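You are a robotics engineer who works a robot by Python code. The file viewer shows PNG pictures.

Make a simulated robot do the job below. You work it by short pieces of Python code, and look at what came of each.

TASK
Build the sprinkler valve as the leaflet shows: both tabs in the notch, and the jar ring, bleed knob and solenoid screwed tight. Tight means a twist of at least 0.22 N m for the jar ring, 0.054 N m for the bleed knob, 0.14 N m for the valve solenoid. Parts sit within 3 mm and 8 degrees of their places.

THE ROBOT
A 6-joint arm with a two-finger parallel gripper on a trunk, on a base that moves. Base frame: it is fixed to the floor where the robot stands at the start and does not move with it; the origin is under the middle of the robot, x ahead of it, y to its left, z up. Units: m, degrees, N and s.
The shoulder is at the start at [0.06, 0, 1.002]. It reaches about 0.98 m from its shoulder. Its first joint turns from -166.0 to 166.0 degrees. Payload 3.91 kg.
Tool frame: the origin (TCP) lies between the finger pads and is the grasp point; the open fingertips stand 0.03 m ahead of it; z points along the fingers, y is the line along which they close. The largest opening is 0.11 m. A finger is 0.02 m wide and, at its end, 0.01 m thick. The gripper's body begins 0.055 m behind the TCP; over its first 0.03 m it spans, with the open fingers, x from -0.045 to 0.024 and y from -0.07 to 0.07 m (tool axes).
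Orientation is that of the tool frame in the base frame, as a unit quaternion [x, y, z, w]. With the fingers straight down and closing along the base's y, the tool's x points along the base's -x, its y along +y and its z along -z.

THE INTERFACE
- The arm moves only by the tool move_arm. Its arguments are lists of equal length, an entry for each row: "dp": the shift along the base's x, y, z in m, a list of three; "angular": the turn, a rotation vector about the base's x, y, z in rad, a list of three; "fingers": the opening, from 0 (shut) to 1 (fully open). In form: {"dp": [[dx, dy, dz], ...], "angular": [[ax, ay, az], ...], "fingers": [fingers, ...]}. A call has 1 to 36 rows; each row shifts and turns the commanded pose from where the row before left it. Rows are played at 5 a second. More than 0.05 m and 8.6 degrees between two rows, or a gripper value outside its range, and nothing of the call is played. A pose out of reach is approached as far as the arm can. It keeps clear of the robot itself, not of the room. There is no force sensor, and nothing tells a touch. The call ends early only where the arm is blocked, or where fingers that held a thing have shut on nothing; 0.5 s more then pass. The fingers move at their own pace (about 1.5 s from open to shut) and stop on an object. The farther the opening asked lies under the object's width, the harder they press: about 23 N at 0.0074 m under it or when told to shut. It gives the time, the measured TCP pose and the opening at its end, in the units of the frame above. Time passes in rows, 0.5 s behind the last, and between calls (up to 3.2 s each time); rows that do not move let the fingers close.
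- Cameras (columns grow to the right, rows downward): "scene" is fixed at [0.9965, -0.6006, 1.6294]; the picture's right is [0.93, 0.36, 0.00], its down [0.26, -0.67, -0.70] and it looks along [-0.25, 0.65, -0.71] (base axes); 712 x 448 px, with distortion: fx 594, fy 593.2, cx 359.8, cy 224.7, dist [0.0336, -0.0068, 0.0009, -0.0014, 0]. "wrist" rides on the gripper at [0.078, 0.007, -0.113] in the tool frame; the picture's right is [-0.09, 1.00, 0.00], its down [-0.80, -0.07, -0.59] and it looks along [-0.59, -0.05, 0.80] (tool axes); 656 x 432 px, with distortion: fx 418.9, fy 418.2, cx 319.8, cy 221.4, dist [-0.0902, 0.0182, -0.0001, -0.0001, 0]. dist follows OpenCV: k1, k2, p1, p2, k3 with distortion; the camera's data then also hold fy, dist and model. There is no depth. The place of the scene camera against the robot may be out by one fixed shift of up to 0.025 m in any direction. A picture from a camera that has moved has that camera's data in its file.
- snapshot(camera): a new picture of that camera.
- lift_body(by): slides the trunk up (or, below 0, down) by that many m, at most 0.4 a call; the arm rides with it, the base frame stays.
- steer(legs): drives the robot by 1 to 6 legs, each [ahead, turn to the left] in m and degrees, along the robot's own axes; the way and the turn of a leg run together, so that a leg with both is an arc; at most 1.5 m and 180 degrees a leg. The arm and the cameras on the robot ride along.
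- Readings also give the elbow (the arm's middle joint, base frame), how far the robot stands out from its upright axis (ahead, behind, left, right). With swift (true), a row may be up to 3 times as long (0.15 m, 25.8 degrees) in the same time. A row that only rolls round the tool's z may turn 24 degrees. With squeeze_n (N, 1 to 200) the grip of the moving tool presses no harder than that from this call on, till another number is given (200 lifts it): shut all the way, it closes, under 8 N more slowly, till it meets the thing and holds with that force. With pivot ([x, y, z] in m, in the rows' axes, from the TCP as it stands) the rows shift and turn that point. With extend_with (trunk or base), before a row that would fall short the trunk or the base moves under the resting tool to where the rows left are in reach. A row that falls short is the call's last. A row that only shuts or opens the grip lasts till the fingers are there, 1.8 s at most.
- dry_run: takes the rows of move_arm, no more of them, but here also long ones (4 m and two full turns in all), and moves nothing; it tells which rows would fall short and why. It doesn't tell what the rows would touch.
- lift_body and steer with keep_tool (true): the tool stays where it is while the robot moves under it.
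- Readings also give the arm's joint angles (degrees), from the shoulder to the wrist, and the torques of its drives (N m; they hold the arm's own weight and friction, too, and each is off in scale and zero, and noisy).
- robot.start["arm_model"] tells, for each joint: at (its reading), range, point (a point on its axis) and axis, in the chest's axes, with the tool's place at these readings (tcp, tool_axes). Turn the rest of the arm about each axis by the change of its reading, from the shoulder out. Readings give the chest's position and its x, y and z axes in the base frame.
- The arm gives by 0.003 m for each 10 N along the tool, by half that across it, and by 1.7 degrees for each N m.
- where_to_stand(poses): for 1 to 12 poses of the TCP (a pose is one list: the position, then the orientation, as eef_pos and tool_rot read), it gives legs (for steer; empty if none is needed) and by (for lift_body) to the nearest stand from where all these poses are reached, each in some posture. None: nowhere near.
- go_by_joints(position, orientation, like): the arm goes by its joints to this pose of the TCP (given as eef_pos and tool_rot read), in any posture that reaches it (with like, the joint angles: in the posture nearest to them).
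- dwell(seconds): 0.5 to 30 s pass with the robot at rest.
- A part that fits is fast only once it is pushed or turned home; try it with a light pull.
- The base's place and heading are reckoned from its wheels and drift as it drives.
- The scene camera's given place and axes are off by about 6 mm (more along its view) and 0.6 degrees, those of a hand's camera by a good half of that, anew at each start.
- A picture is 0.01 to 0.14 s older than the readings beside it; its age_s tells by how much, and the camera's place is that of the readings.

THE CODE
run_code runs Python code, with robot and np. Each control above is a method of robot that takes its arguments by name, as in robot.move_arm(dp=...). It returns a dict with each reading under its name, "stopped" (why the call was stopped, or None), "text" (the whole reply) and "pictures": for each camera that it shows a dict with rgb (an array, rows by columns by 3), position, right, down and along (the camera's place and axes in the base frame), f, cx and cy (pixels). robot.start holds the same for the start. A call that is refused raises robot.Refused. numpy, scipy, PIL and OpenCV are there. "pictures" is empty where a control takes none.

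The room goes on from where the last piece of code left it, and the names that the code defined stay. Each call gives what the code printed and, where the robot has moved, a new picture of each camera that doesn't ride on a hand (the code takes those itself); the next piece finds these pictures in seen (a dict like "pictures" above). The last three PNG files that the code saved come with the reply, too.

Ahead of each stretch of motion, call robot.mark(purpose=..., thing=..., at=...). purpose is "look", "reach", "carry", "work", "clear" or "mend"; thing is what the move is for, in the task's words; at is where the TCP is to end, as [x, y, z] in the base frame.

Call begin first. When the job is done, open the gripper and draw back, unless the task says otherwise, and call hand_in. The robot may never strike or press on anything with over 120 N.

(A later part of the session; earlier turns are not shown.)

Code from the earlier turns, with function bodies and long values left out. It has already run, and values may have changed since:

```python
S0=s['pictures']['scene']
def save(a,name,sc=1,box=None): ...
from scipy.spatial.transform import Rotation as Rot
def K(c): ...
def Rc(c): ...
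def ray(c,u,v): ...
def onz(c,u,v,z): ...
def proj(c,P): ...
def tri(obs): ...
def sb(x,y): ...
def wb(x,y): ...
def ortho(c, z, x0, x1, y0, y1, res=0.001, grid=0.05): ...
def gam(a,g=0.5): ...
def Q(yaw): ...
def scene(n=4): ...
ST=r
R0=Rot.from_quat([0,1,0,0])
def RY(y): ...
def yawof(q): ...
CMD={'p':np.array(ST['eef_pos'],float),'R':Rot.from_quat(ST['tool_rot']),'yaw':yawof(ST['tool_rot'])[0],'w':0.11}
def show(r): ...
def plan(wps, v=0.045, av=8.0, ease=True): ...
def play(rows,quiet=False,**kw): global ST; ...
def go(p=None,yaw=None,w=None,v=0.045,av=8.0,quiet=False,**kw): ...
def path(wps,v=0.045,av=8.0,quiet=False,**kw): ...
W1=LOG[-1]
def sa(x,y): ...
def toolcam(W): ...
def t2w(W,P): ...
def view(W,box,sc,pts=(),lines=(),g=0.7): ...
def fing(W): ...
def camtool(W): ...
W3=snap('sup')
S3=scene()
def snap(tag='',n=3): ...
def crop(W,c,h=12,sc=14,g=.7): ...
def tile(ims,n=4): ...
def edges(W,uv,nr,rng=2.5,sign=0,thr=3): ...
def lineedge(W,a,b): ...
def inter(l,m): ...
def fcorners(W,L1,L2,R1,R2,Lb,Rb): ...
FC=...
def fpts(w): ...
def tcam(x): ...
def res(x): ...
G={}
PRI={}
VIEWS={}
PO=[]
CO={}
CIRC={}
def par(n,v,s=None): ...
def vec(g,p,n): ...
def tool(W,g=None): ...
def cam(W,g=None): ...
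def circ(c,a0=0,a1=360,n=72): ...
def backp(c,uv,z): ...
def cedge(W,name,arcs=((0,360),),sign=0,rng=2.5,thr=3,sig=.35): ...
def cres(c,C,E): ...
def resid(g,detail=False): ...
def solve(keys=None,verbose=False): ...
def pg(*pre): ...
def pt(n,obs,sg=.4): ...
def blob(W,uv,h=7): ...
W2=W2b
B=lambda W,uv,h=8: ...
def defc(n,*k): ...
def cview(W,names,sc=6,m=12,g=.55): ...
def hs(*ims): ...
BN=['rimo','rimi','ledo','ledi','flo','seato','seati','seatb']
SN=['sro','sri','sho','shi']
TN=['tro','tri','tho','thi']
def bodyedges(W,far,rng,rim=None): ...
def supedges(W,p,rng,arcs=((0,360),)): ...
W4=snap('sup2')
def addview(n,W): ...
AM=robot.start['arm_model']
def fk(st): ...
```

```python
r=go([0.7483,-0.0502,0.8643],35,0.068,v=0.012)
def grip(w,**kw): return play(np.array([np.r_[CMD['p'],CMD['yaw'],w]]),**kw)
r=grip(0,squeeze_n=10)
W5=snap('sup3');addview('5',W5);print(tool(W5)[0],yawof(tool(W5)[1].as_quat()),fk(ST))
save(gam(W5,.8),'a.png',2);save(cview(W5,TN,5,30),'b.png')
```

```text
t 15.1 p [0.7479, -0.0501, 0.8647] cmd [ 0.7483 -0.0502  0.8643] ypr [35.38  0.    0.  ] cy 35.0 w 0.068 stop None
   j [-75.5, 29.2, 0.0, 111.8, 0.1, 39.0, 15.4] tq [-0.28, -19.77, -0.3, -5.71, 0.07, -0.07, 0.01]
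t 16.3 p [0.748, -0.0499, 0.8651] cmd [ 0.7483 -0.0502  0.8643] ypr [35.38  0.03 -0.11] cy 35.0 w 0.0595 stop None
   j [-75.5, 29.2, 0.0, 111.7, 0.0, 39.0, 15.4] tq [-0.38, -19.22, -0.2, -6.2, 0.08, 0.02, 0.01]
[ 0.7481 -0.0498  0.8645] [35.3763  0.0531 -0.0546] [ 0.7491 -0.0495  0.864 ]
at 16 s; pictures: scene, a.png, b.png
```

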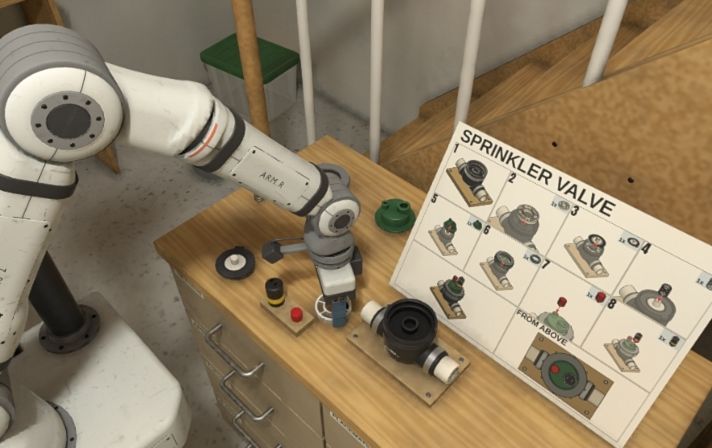

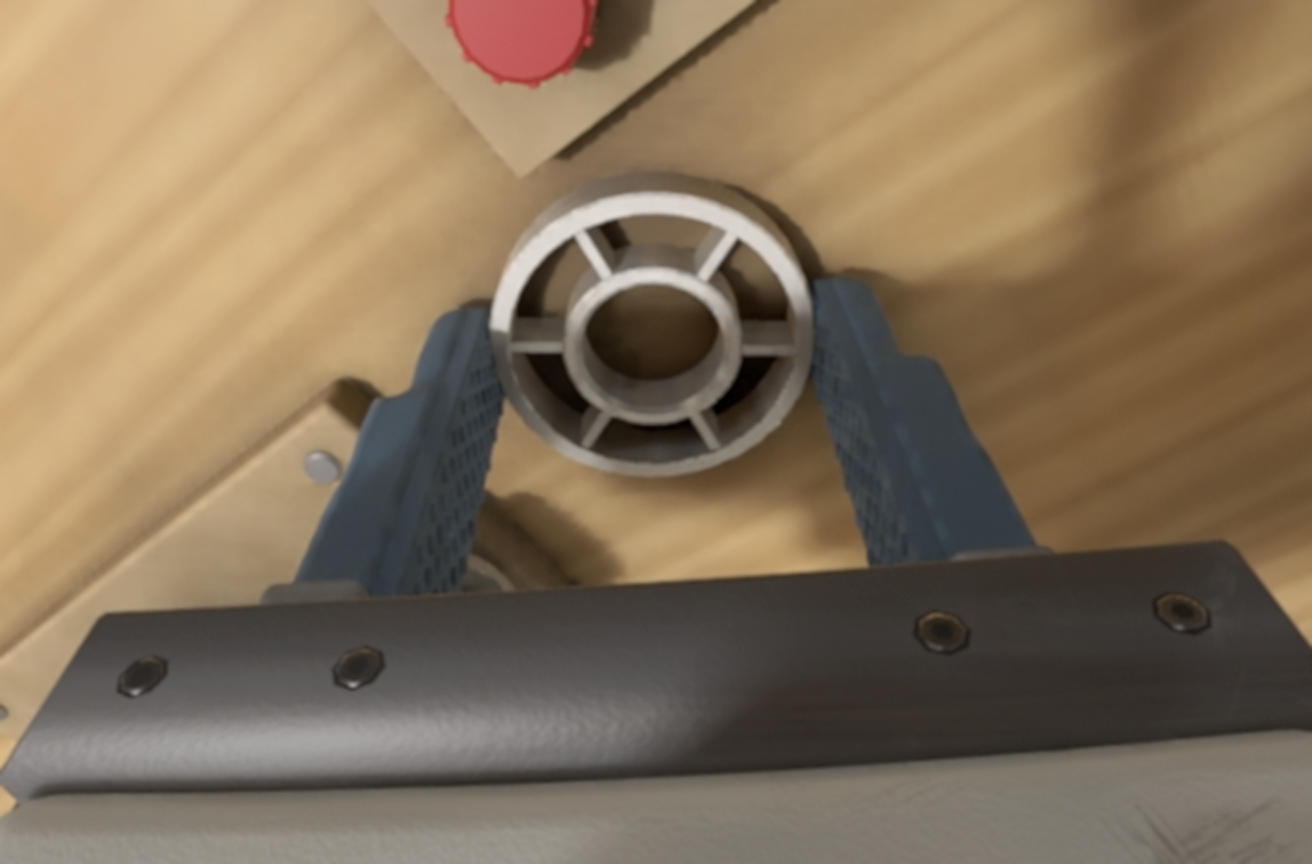

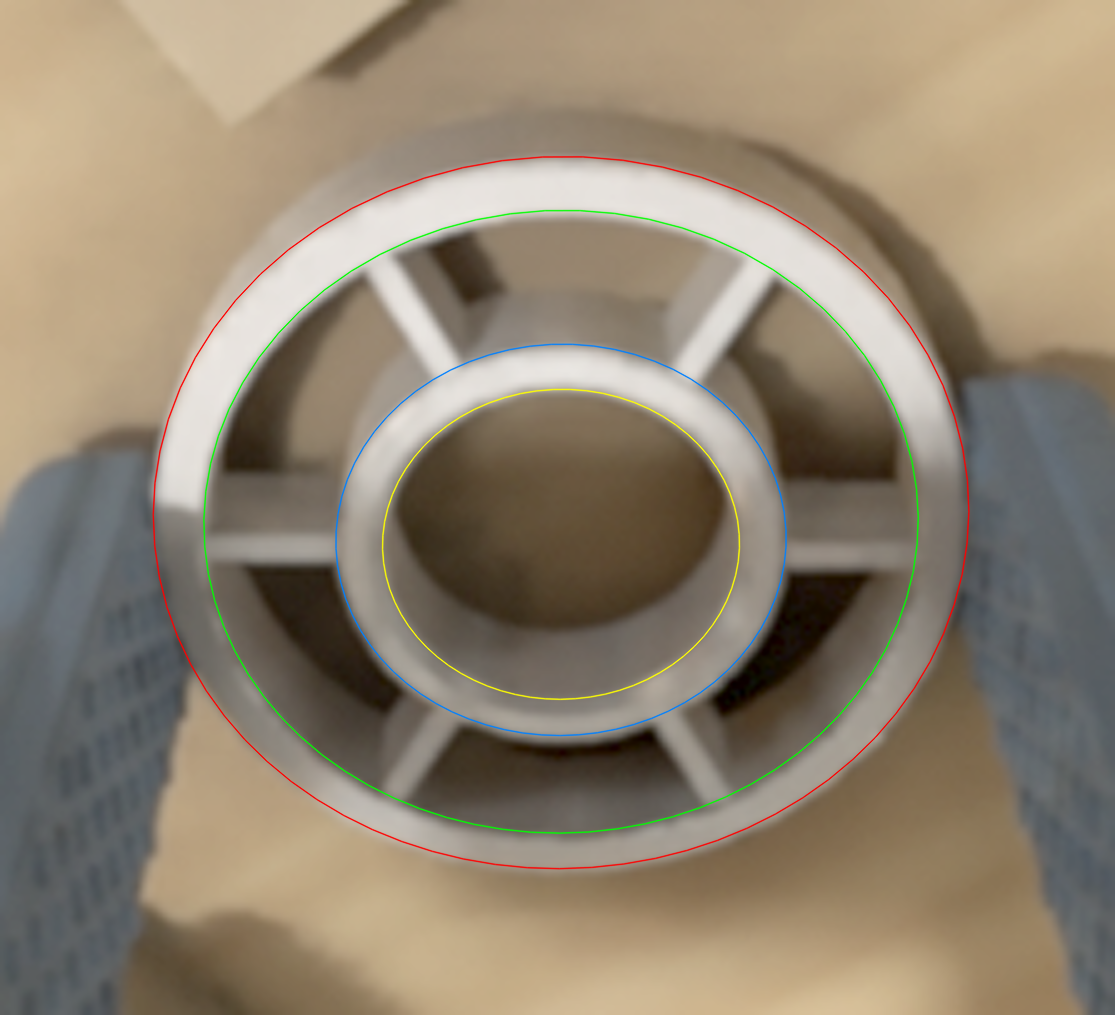

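```python
robot.mark(purpose='carry',thing='support ring into the valve body',at=[0.8876,-0.0871,0.944])
r=path([([0.750,-0.051,0.92],35,None),([0.785,-0.06,0.97],27,None),([0.85,-0.077,0.988],16,None),([0.8876,-0.0871,0.985],12,None)],v=0.03)
W6=snap('sup4');addview('6',W6);print(tool(W6)[0],yawof(tool(W6)[1].as_quat()),fk(ST))
save(gam(W6,.7),'a.png',2);save(cview(W6,BN,5,30),'b.png')
```

```text
t 18.6 p [0.888, -0.0866, 0.985] cmd [ 0.8876 -0.0871  0.985 ] ypr [12.52 -0.25  0.2 ] cy 12.0 w 0.0595 stop None
   j [-62.0, 28.2, 0.0, 90.9, 0.1, 60.6, 24.8] tq [0.06, -20.72, -0.09, -7.91, 0.06, 0.07, -0.05]
[ 0.8877 -0.0874  0.9843] [12.4848 -0.1864  0.2121] [ 0.888  -0.0875  0.9843]
at 19 s; pictures: scene, a.png, b.png
```

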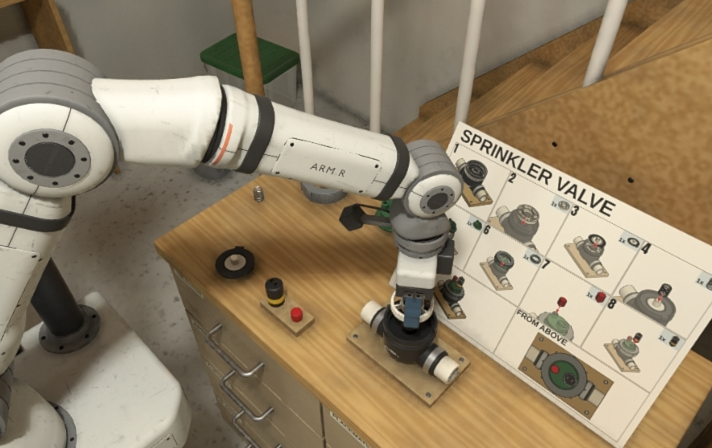

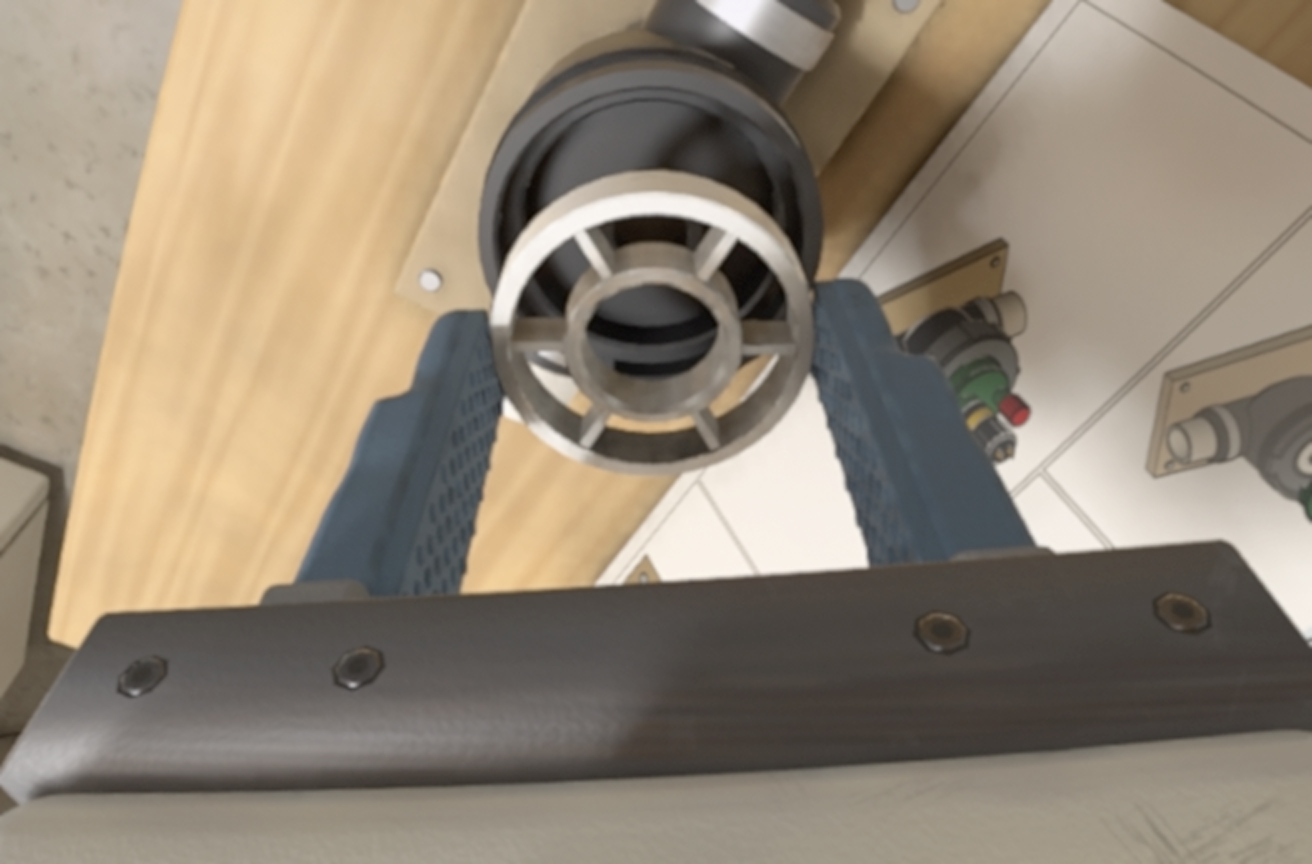

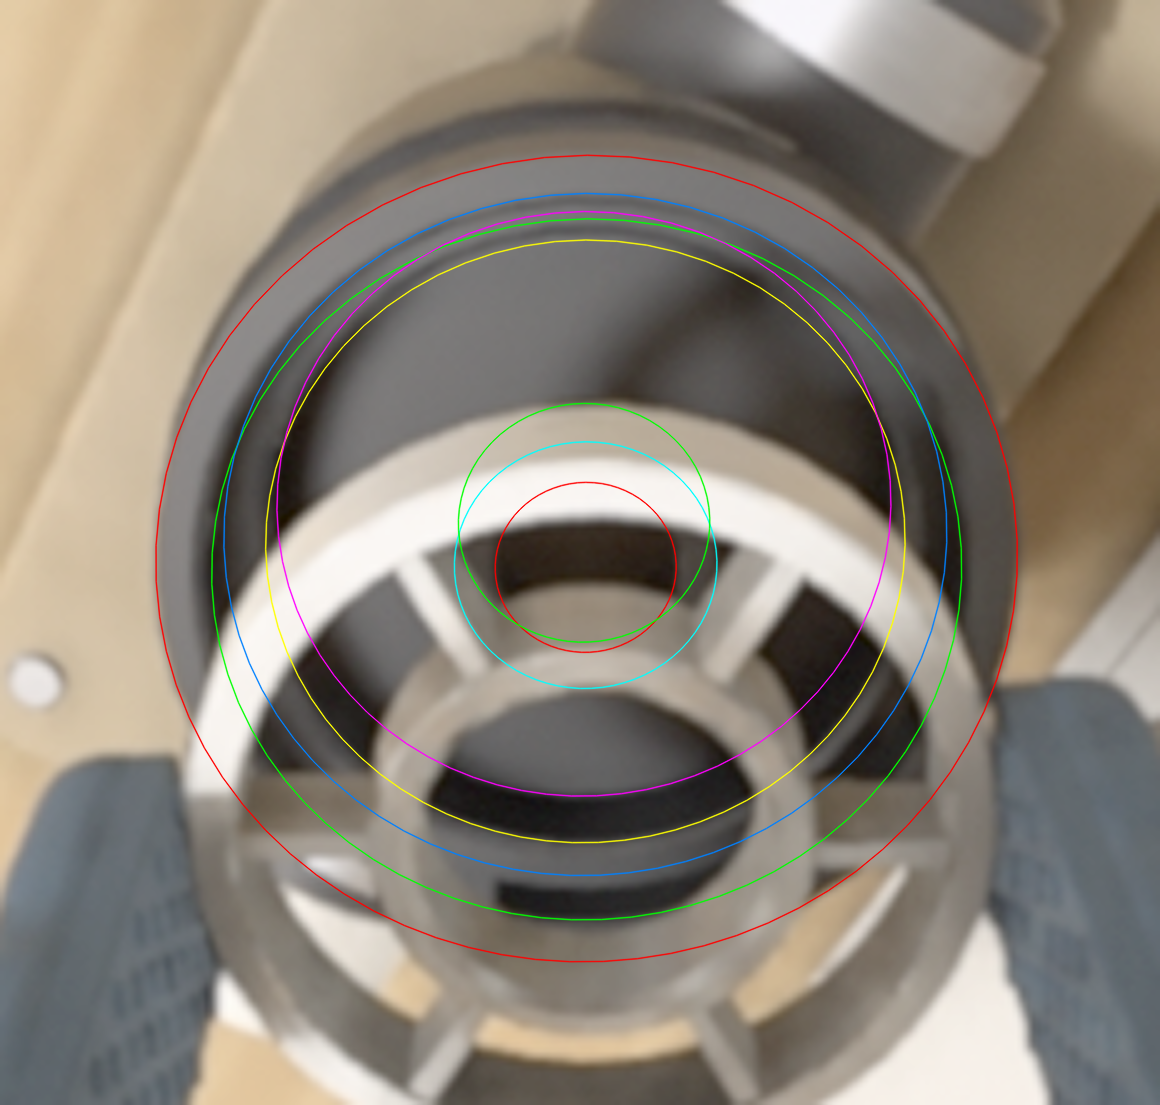

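```python
pt('pB',[B(W6,wb(430,280),9)]);pt('pA',[B(W5,wb(322,466),13)])
G['b_ri']=.0357
cedge(W6,'rimo',[(255,295),(90,115)],1,2);cedge(W6,'rimi',[(170,280),(100,125)],1,2,2);cedge(W6,'ledi',[(-10,30),(245,270)],1,2);cedge(W6,'flo',[(-12,32)],-1,2);cedge(W6,'ledo',[(0,25)],-1,2);cedge(W6,'seati',[(85,115),(260,290)],1,2)
for n,v in dict(s_x3=G['s_x2'],s_y3=G['s_y2']).items(): par(n,v,.02)
for r_ in ('ro','ri','ho','hi'): defc('u'+r_,'s_x3','s_y3','s_z','s_'+r_)
supedges(W5,'u',2.5)
solve();pg('he','f','b_','v6','v5','s_');print(tool(W6)[0])
def w2t(W,P): p,R=tool(W);return R.inv().apply(np.array(P)-p)
print('in hand',w2t(W5,[G['s_x3'],G['s_y3'],G['s_z']]))
def tw(W,P): p,R=tool(W);return R.apply(P)+p
L=[tw(W6,w2t(W5,circ(CIRC['u'+k](G)))) for k in ('ro','ri','ho','hi')]
save(view(cam(W6),(230,70,425,250),6,lines=L),'a.png');save(cview(W6,BN,5,30),'b.png')
```

```text
he0=0.2(0.4) he1=-2.4(0.3) he2=3.7(1.4) he3=0.8(2.0) he4=-0.5(1.9) he5=4.4(1.4) fw=9.4(0.1) fgap=0.3(0.4) fz=29.1(1.3) b_x=887.3(0.7) b_y=-86.6(0.4) b_zr=912.7(1.5) b_ro=39.8(0.2) b_ri=35.6(0.2) b_zl=905.5(1.5) b_rl=30.2(0.1) b_zf=895.4(1.5) b_zs=906.1(1.5) b_rso=12.5(0.1) b_rsi=8.7(0.1) s_x=704.8(0.5) s_y=2.2(0.5) s_z=839.7(1.5) s_ro=30.0(0.1) s_ri=26.3(0.1) s_ho=16.6(0.1) s_hi=13.1(0.1) s_x2=747.7(0.5) s_y2=-49.6(0.4) s_zb=829.4(1.6) v5_0=-0.8(0.4) v5_1=-2.9(0.4) v5_2=-0.0(0.4) v5_3=-0.6(1.3) v5_4=0.7(1.3) v5_5=-1.1(1.4) v6_0=0.4(0.4) v6_1=0.6(0.4) v6_2=-0.3(0.5) v6_3=-0.1(1.3) v6_4=0.8(1.3) v6_5=-0.2(1.3) s_x3=747.0(0.5) s_y3=-53.0(0.4)
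[ 0.8881 -0.0868  0.984 ]
in hand [ 0.0004 -0.0001  0.0248]
at 19 s; pictures: a.png, b.png
```

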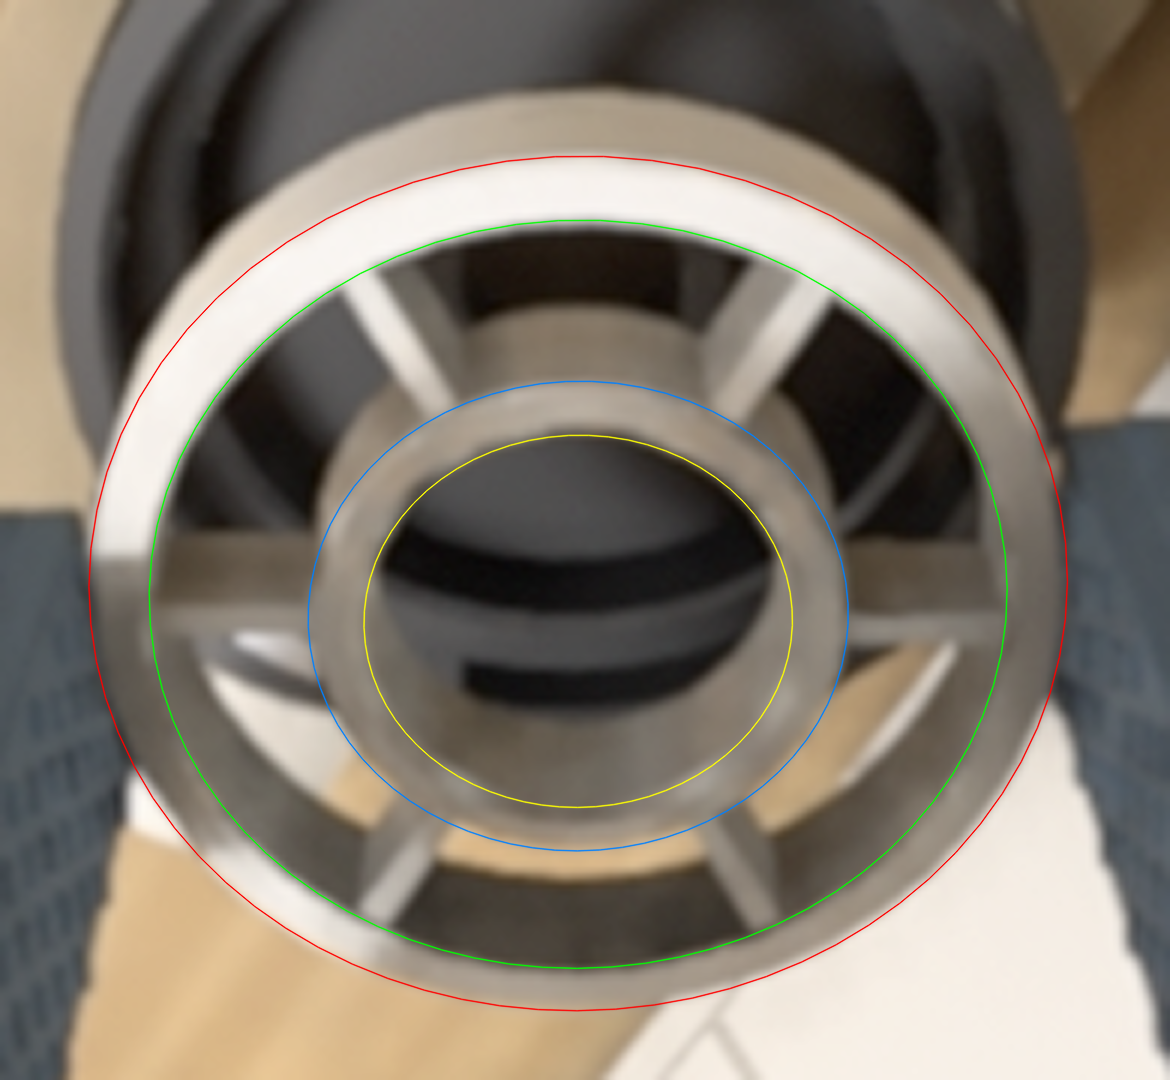

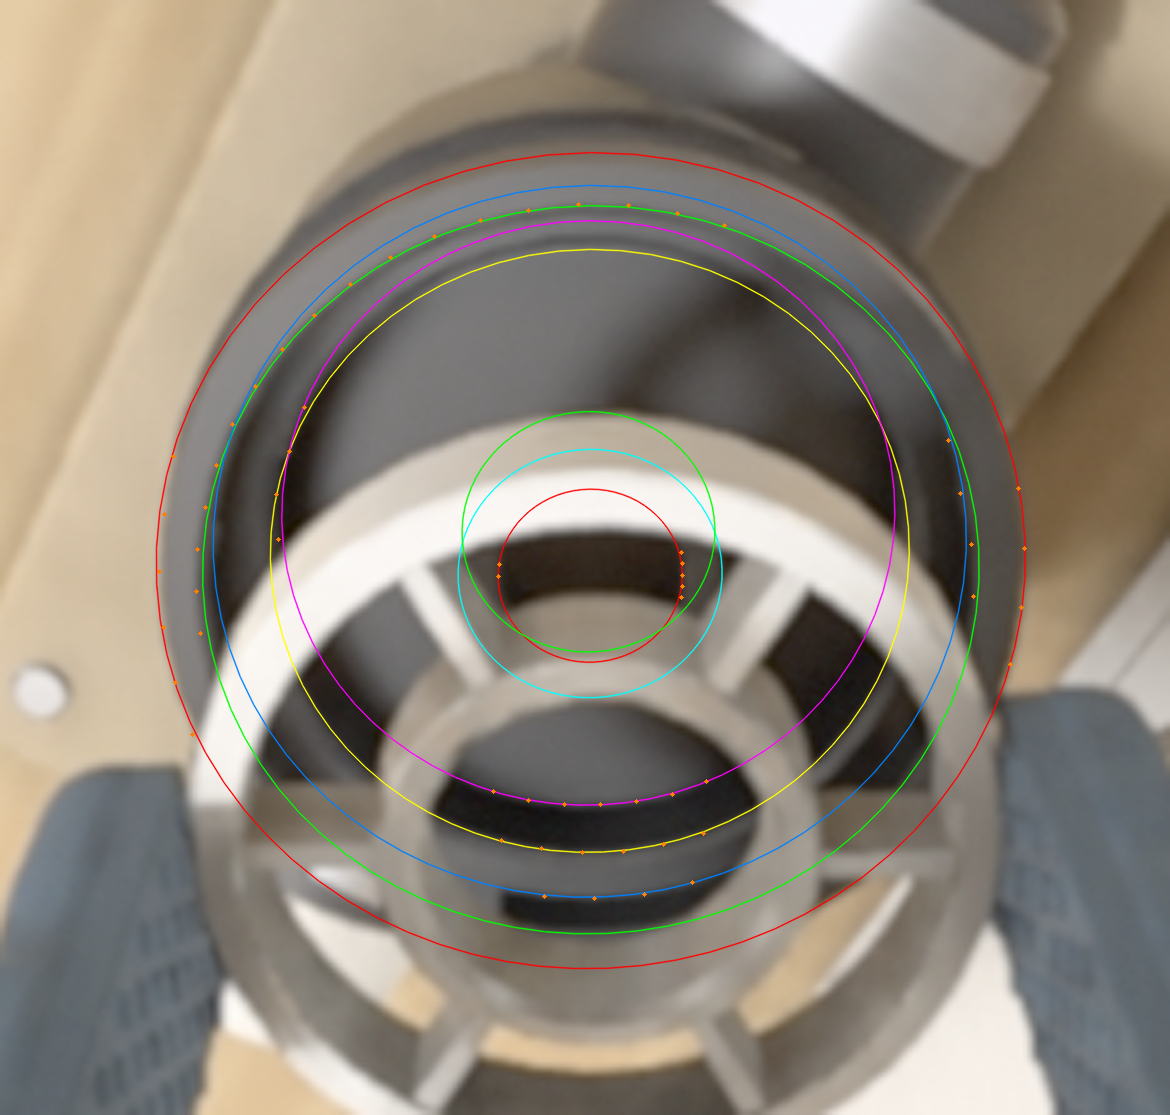

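```python
PO[:]=[o for o in PO if not(o[0] is W5)]
solve();pg('he','b_','v6','v5');print(tool(W6)[0])
HS=w2t(W5,[G['s_x3'],G['s_y3'],G['s_z']-.01]);print(HS)
def BC(): return np.array([G['b_x'],G['b_y']])
e=BC()-tw(W6,HS)[:2];print(e)
r=go(np.r_[CMD['p'][:2]+e,0.952],v=0.015)
W7=snap('sup5');addview('7',W7);print(tool(W7)[0],yawof(tool(W7)[1].as_quat()),fk(ST))
save(cview(W7,BN,5,30),'b.png');save(gam(W7,.7),'a.png',2)
```

```text
he0=-0.2(0.5) he1=-2.2(0.3) he2=3.6(1.4) he3=3.5(2.0) he4=-1.9(1.9) he5=3.5(1.4) b_x=887.2(0.7) b_y=-87.3(0.4) b_zr=912.5(1.5) b_ro=39.8(0.2) b_ri=35.5(0.2) b_zl=905.2(1.5) b_rl=30.2(0.1) b_zf=895.1(1.5) b_zs=905.8(1.5) b_rso=12.4(0.1) b_rsi=8.7(0.1) v5_0=0.1(0.6) v5_1=0.2(0.6) v5_2=0.0(0.4) v5_3=-0.4(1.4) v5_4=0.4(1.4) v5_5=0.0(1.4) v6_0=0.3(0.4) v6_1=0.0(0.4) v6_2=-0.4(0.5) v6_3=-0.4(1.3) v6_4=0.7(1.3) v6_5=-0.1(1.3)
[ 0.8879 -0.0874  0.9839]
[ 0.0002 -0.0001  0.035 ]
[-0.0006  0.0001]
t 19.8 p [0.8868, -0.0884, 0.9525] cmd [ 0.887 -0.087  0.952] ypr [12.52 -0.14  0.22] cy 12.0 w 0.0595 stop None
   j [-62.1, 30.1, 0.0, 93.3, 0.1, 56.3, 24.8] tq [-0.32, -21.3, -0.18, -7.7, 0.07, -0.14, -0.04]
[ 0.8858 -0.0873  0.9516] [12.4955 -0.0969  0.2183] [ 0.8866 -0.0873  0.9515]
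at 20 s; pictures: scene, b.png, a.png
```

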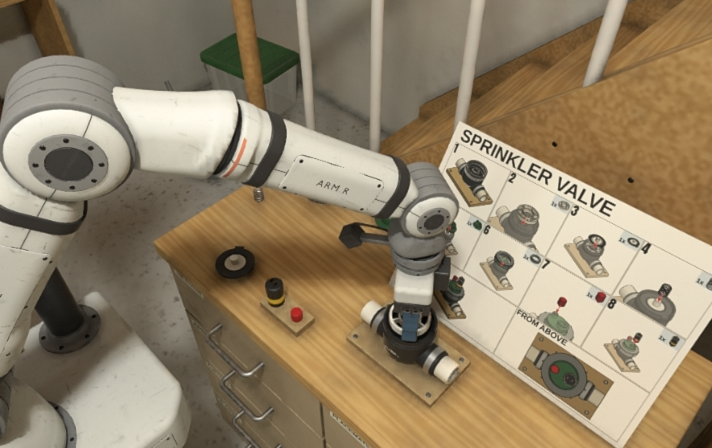

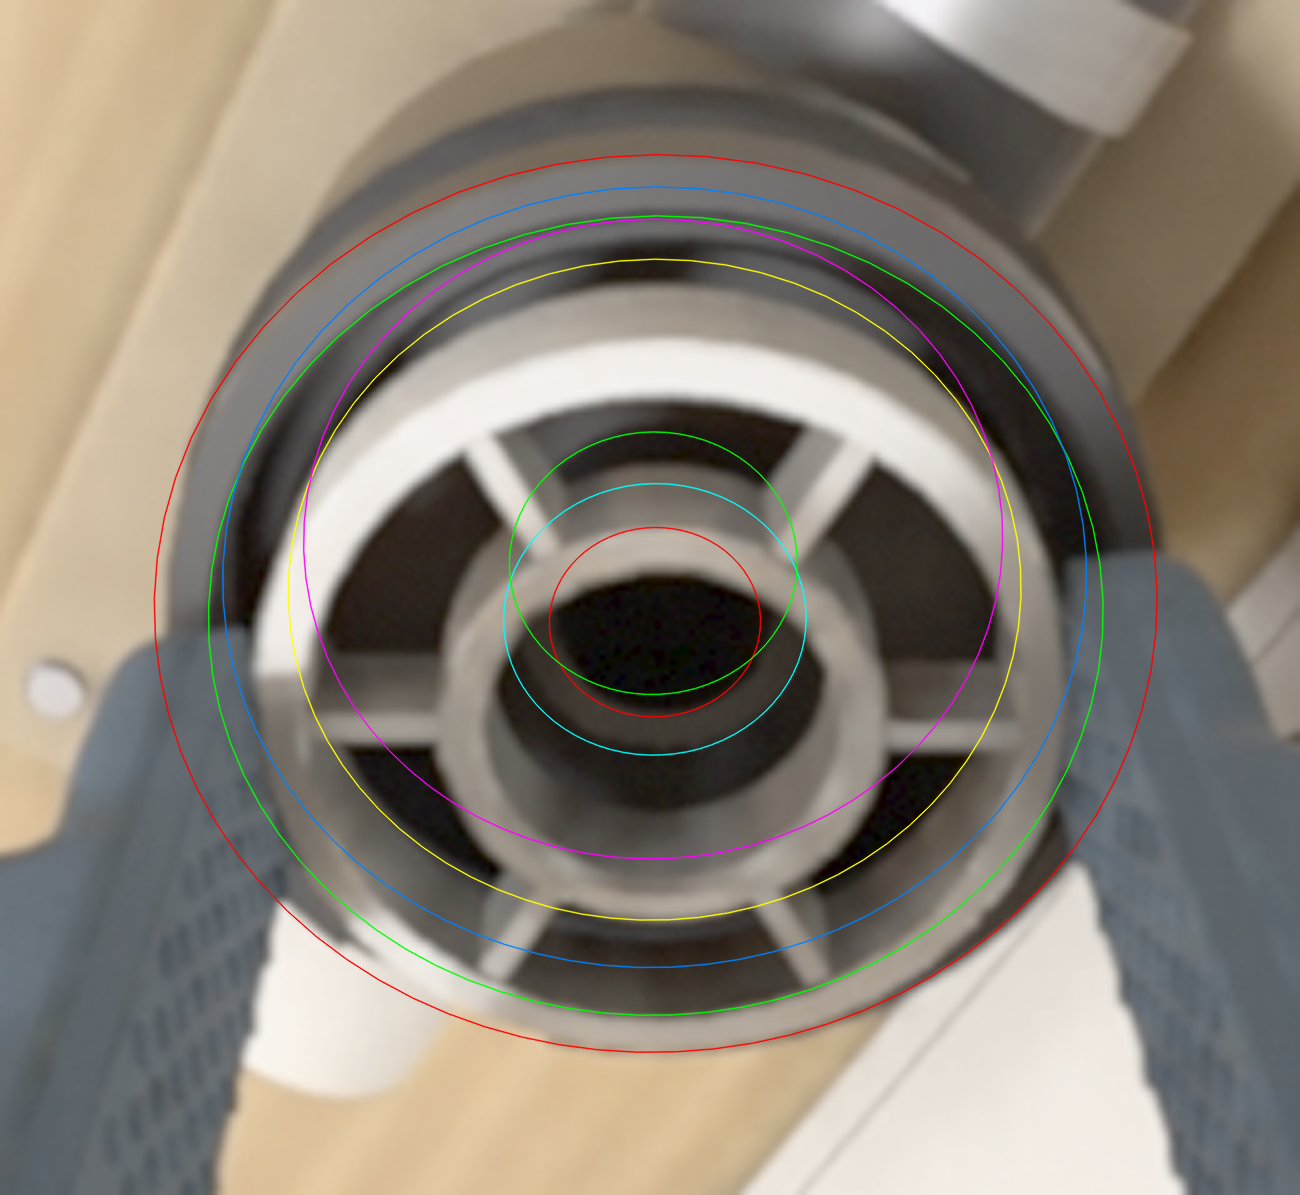

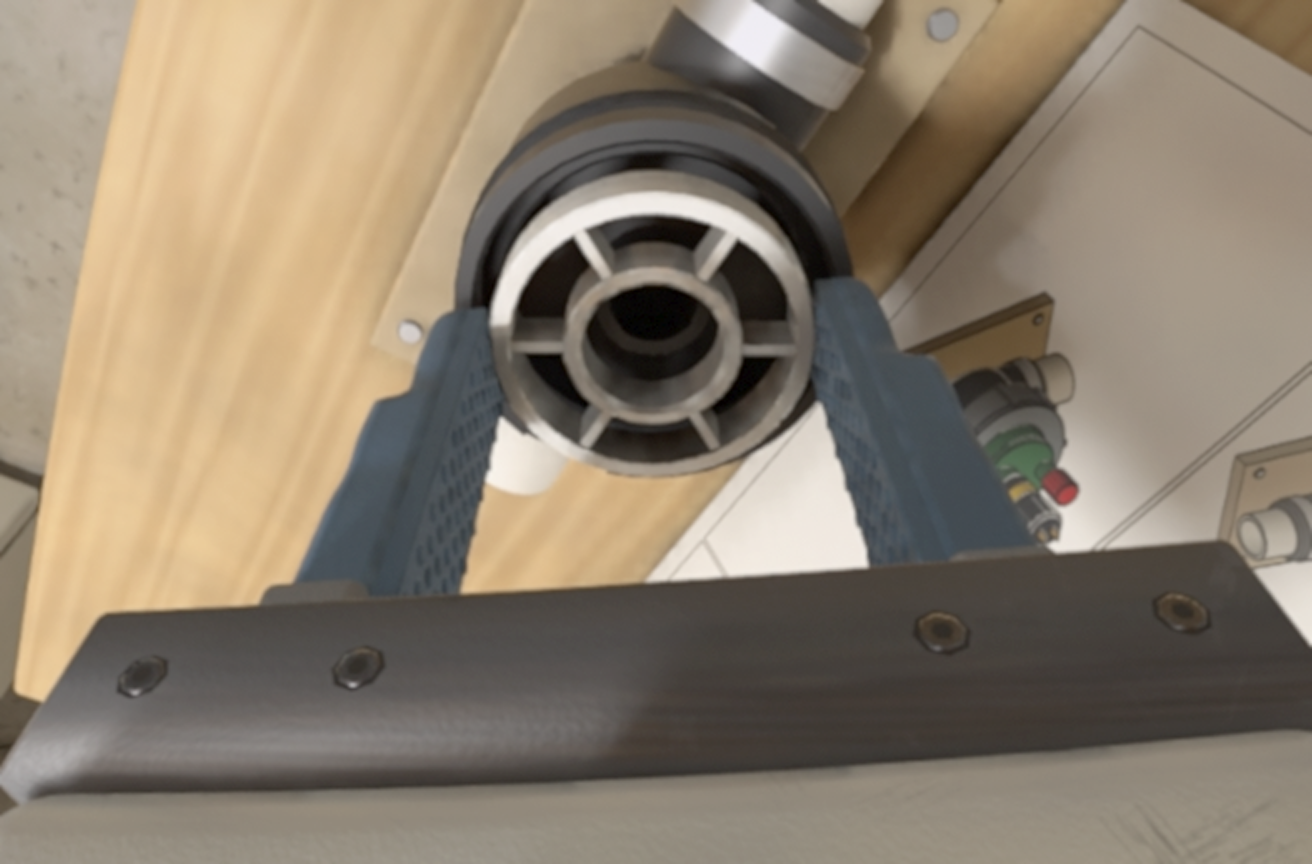

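```python
def vkeys(W): return ['v%s_%d'%(W['n'],i) for i in range(6)]
pt('pC',[B(W7,wb(943,24),11)]);pt('pB',[(W7,wb(410,331))],.6)
for rng in (3,1.5):
    cedge(W7,'rimo',[(258,278),(103,118),(45,65)],1,rng);cedge(W7,'rimi',[(165,275)],1,rng,2);cedge(W7,'ledi',[(180,205)],1,rng+1);cedge(W7,'seati',[(-70,100)],1,rng,2);cedge(W7,'seato',[(-60,90)],-1,rng,1.5)
    solve(vkeys(W7))
solve();pg('he','b_','v7');print(tool(W7)[0])
HS=w2t(W5,[G['s_x3'],G['s_y3'],G['s_z']-.01]);e=BC()-tw(W7,HS)[:2];print(e,tw(W7,HS))
save(cview(W7,BN,5,30),'b.png')
```

```text
he0=-0.3(0.4) he1=-2.0(0.3) he2=3.7(1.4) he3=3.0(1.9) he4=-2.9(1.8) he5=2.7(1.4) b_x=886.9(0.6) b_y=-87.2(0.3) b_zr=913.0(1.5) b_ro=39.6(0.2) b_ri=35.5(0.1) b_zl=905.1(1.5) b_rl=30.5(0.1) b_zf=895.0(1.5) b_zs=906.2(1.5) b_rso=12.1(0.1) b_rsi=8.7(0.1) v7_0=0.7(0.3) v7_1=-0.4(0.3) v7_2=-0.4(0.3) v7_3=-1.2(1.3) v7_4=-0.3(1.3) v7_5=-0.0(1.3)
[ 0.8865 -0.0877  0.9511]
[0.0006 0.0005] [ 0.8863 -0.0877  0.9162]
at 20 s; pictures: b.png
```

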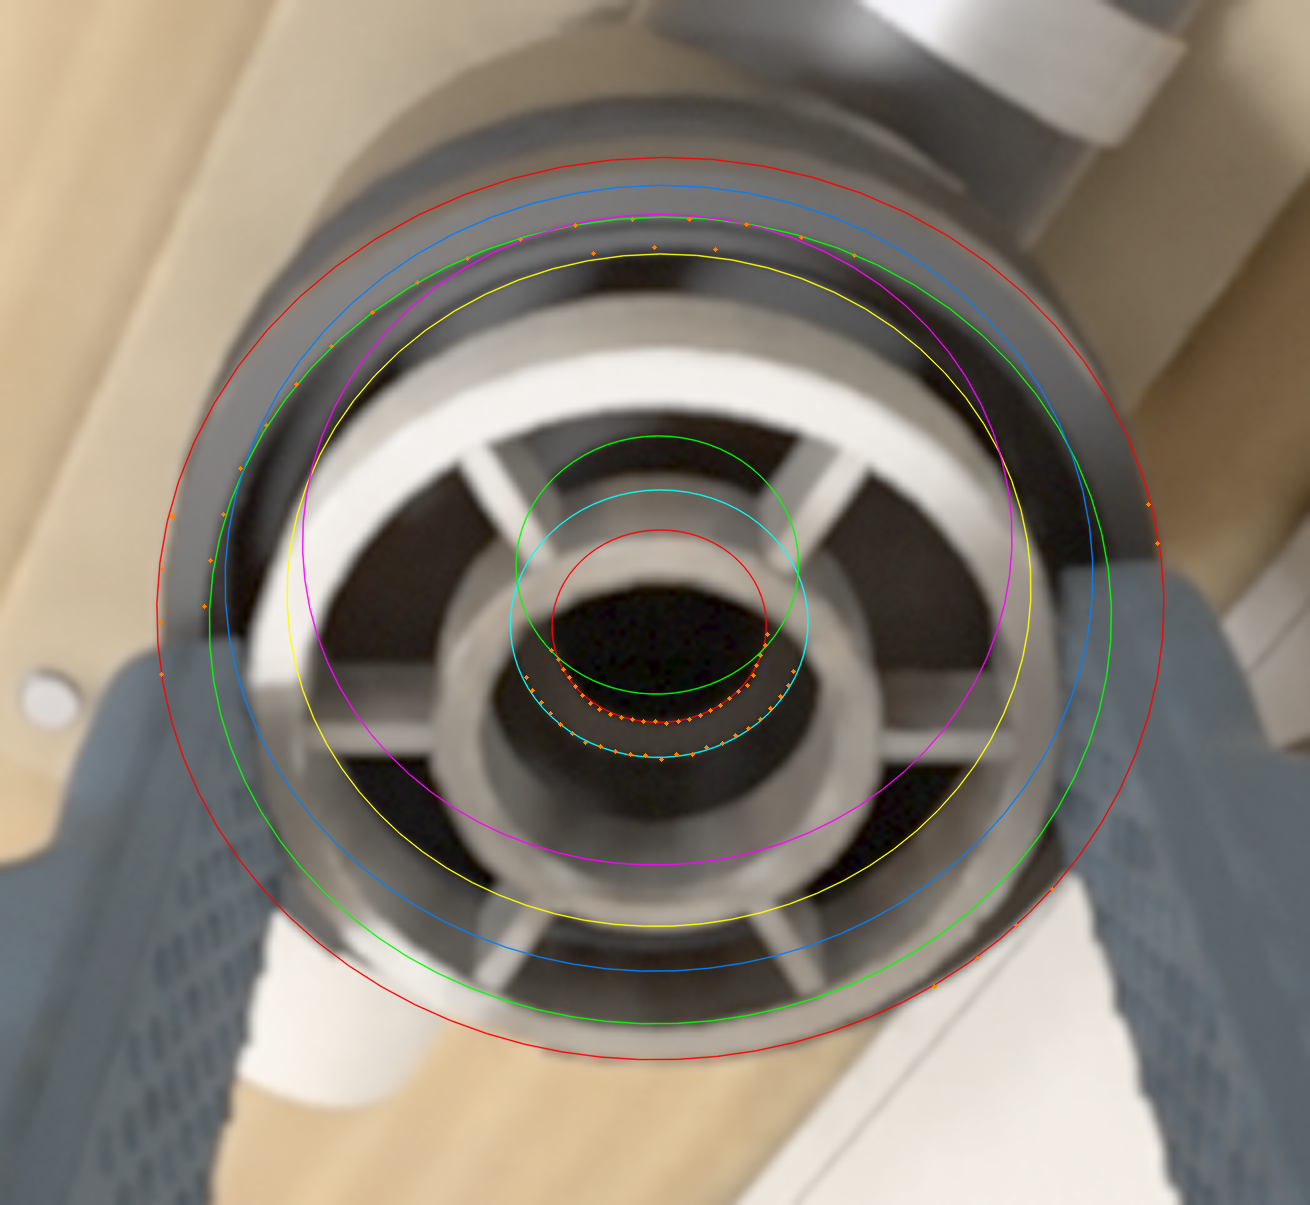

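```python
r=go(np.r_[CMD['p'][:2]+[0.0005,0.0005],0.9437],v=0.006)
W8=snap('sup6');addview('8',W8);print(tool(W8)[0],fk(ST))
pt('pC',[B(W8,proj(cam(W8),vec(G,'pC',3))[0],13)])
for rng in (3.5,1.5):
    cedge(W8,'rimo',[(255,270),(108,120),(25,65)],1,rng);cedge(W8,'rimi',[(165,265)],1,rng,2);cedge(W8,'seati',[(-70,100)],1,rng,2);cedge(W8,'seato',[(-40,70)],-1,rng,1.5)
    solve(vkeys(W8))
e=BC()-tw(W8,HS)[:2];print(tool(W8)[0],e,tw(W8,HS))
save(cview(W8,BN,5,30),'b.png')
```

```text
t 20.4 p [0.8873, -0.0862, 0.9459] cmd [ 0.8875 -0.0865  0.9437] ypr [12.52 -0.34 -0.04] cy 12.0 w 0.0595 stop None
   j [-62.2, 30.6, 0.0, 93.4, -0.2, 55.6, 25.1] tq [-1.43, -17.49, 0.02, -5.9, 0.58, -0.15, -0.01]
[ 0.8874 -0.0866  0.9463] [ 0.8876 -0.0864  0.946 ]
Traceback (most recent call last):
  File "code24", line 4, in <module>
    pt('pC',[B(W8,proj(cam(W8),vec(G,'pC',3))[0],13)])
             ~^^^^^^^^^^^^^^^^^^^^^^^^^^^^^^^^^^^^^^
  File "code15", line 77, in <lambda>
    B=lambda W,uv,h=8:(W,blob(W,uv,h))
                         ~~~~^^^^^^^^
  File "code15", line 73, in blob
    b=np.median(np.r_[m[0],m[-1],m[:,0],m[:,-1]]);m=np.clip((m-b)/(m.max()-b)-.35,0,.4);Y,X=np.mgrid[-h:h+1,-h:h+1]
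                      ~^^^
IndexError: index 0 is out of bounds for axis 0 with size 0
at 20 s; pictures: scene
```

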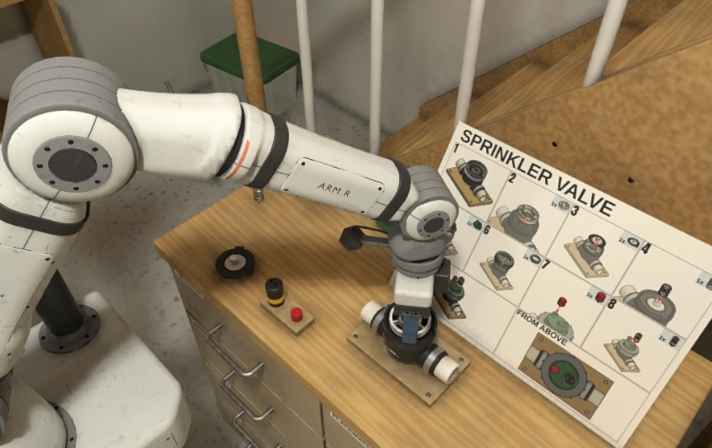

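```python
for rng in (3.5,1.5):
    cedge(W8,'rimo',[(255,270),(108,120),(25,65)],1,rng);cedge(W8,'rimi',[(165,265)],1,rng,2);cedge(W8,'seati',[(-70,100)],1,rng,2);cedge(W8,'seato',[(-40,70)],-1,rng,1.5)
    solve(vkeys(W8))
e=BC()-tw(W8,HS)[:2];print(tool(W8)[0],e,tw(W8,HS))
save(cview(W8,BN,5,30),'b.png')
L=[tw(W8,w2t(W5,circ(CIRC['u'+k](G)))) for k in ('ro','ri','ho','hi')]
save(view(cam(W8),(210,60,445,260),5,lines=L),'a.png')
S8=scene();save(view(cam(S8),(370,270,450,370),10,lines=[circ(CIRC['rimo'](G)),tw(W8,[[.01,-.04,0.01],[.01,-.04,.029],[-.01,-.04,.029],[-.01,-.04,0.01]])]),'c.png')
```

```text
[ 0.8869 -0.0874  0.9457] [0.0002 0.0003] [ 0.8867 -0.0875  0.9108]
at 20 s; pictures: b.png, a.png, c.png
```

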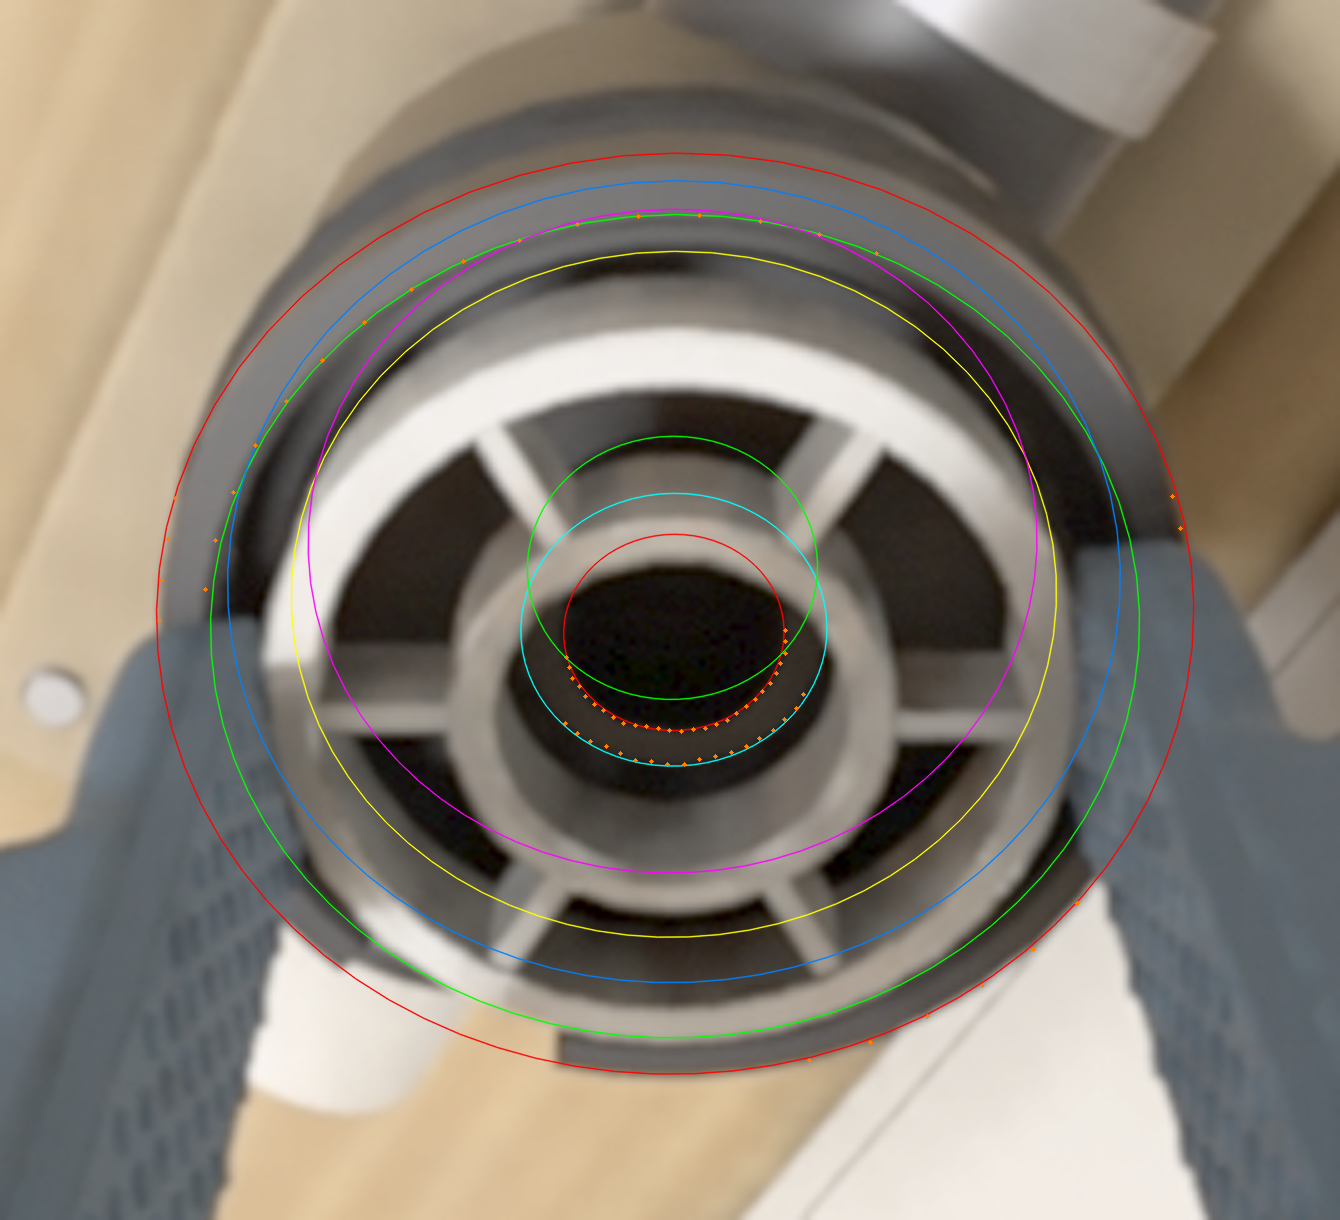

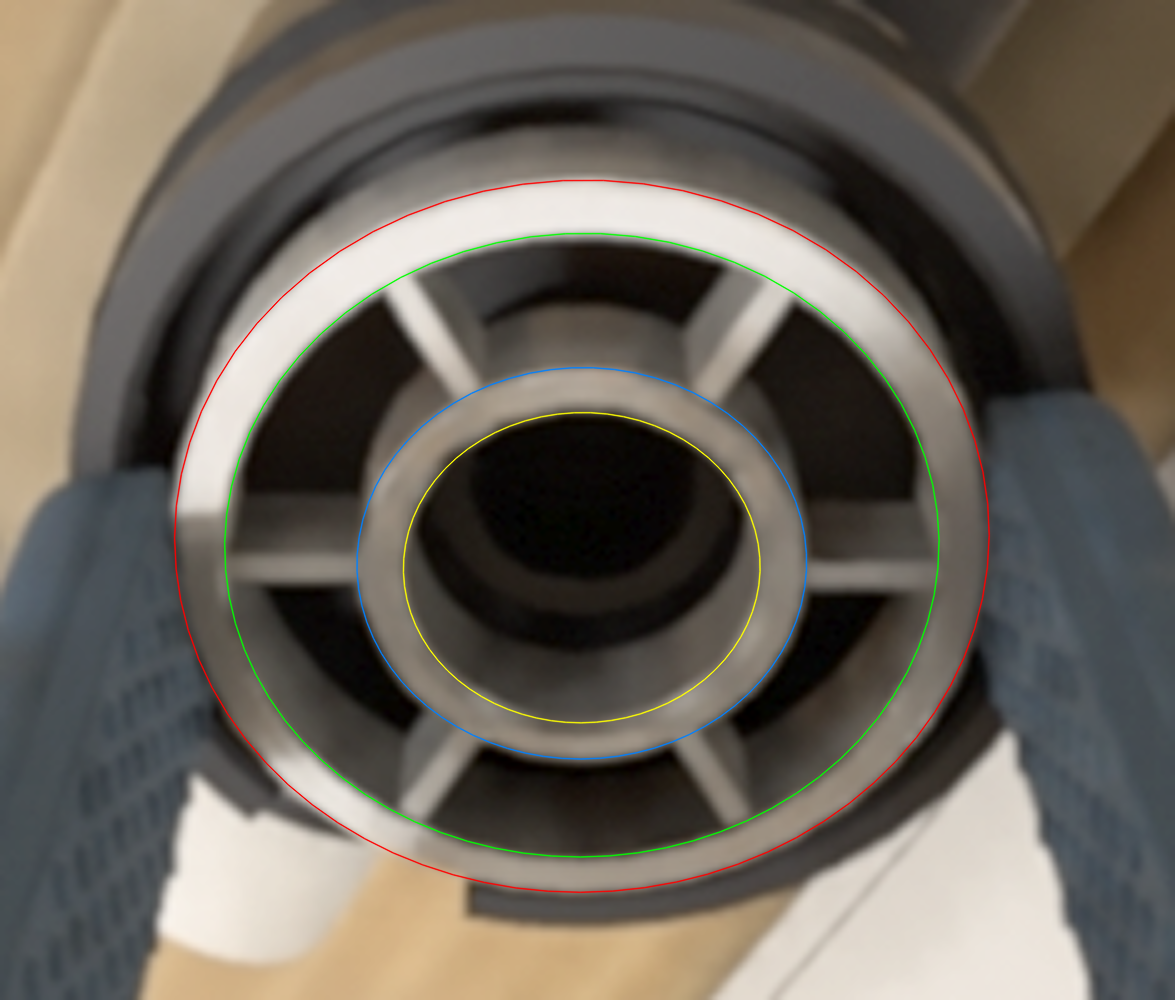

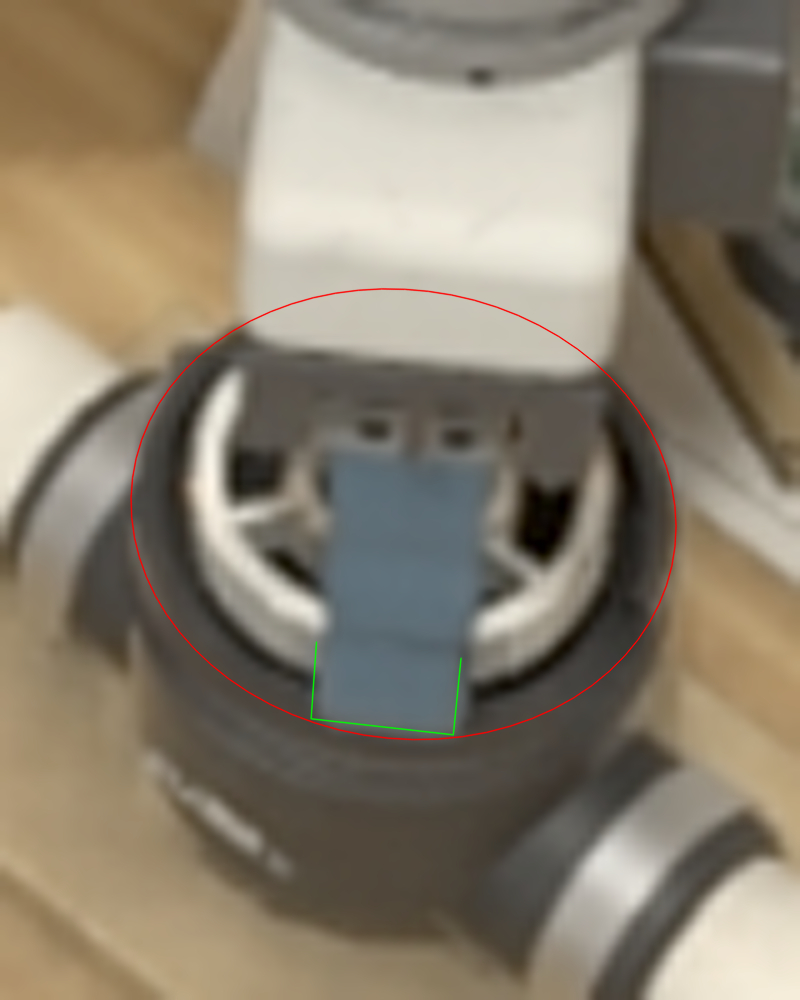

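```python
p=np.r_[CMD['p'][:2],0.9462]
r=play(np.array([np.r_[p,12,0],np.r_[p,12,0],np.r_[p,12,0.068]]))
W9=snap('sup7');addview('9',W9);print(tool(W9)[0],fk(ST))
L=[circ([*BC(),G['b_zf']+.01,G['s_'+k]]) for k in ('ro','ri','ho','hi')]+[circ(CIRC['rimo'](G))]
save(view(cam(W9),(210,50,445,260),5,lines=L),'a.png')
```

```text
t 21.3 p [0.887, -0.0874, 0.9451] cmd [ 0.8875 -0.0865  0.9462] ypr [12.52 -0.34 -0.04] cy 12.0 w 0.0683 stop None
   j [-62.2, 30.7, 0.0, 93.3, -0.1, 55.8, 25.0] tq [-0.37, -20.92, -0.05, -7.29, 0.03, 0.04, 0.01]
[ 0.8871 -0.0873  0.9455] [ 0.8873 -0.0863  0.9456]
at 21 s; pictures: scene, a.png
```

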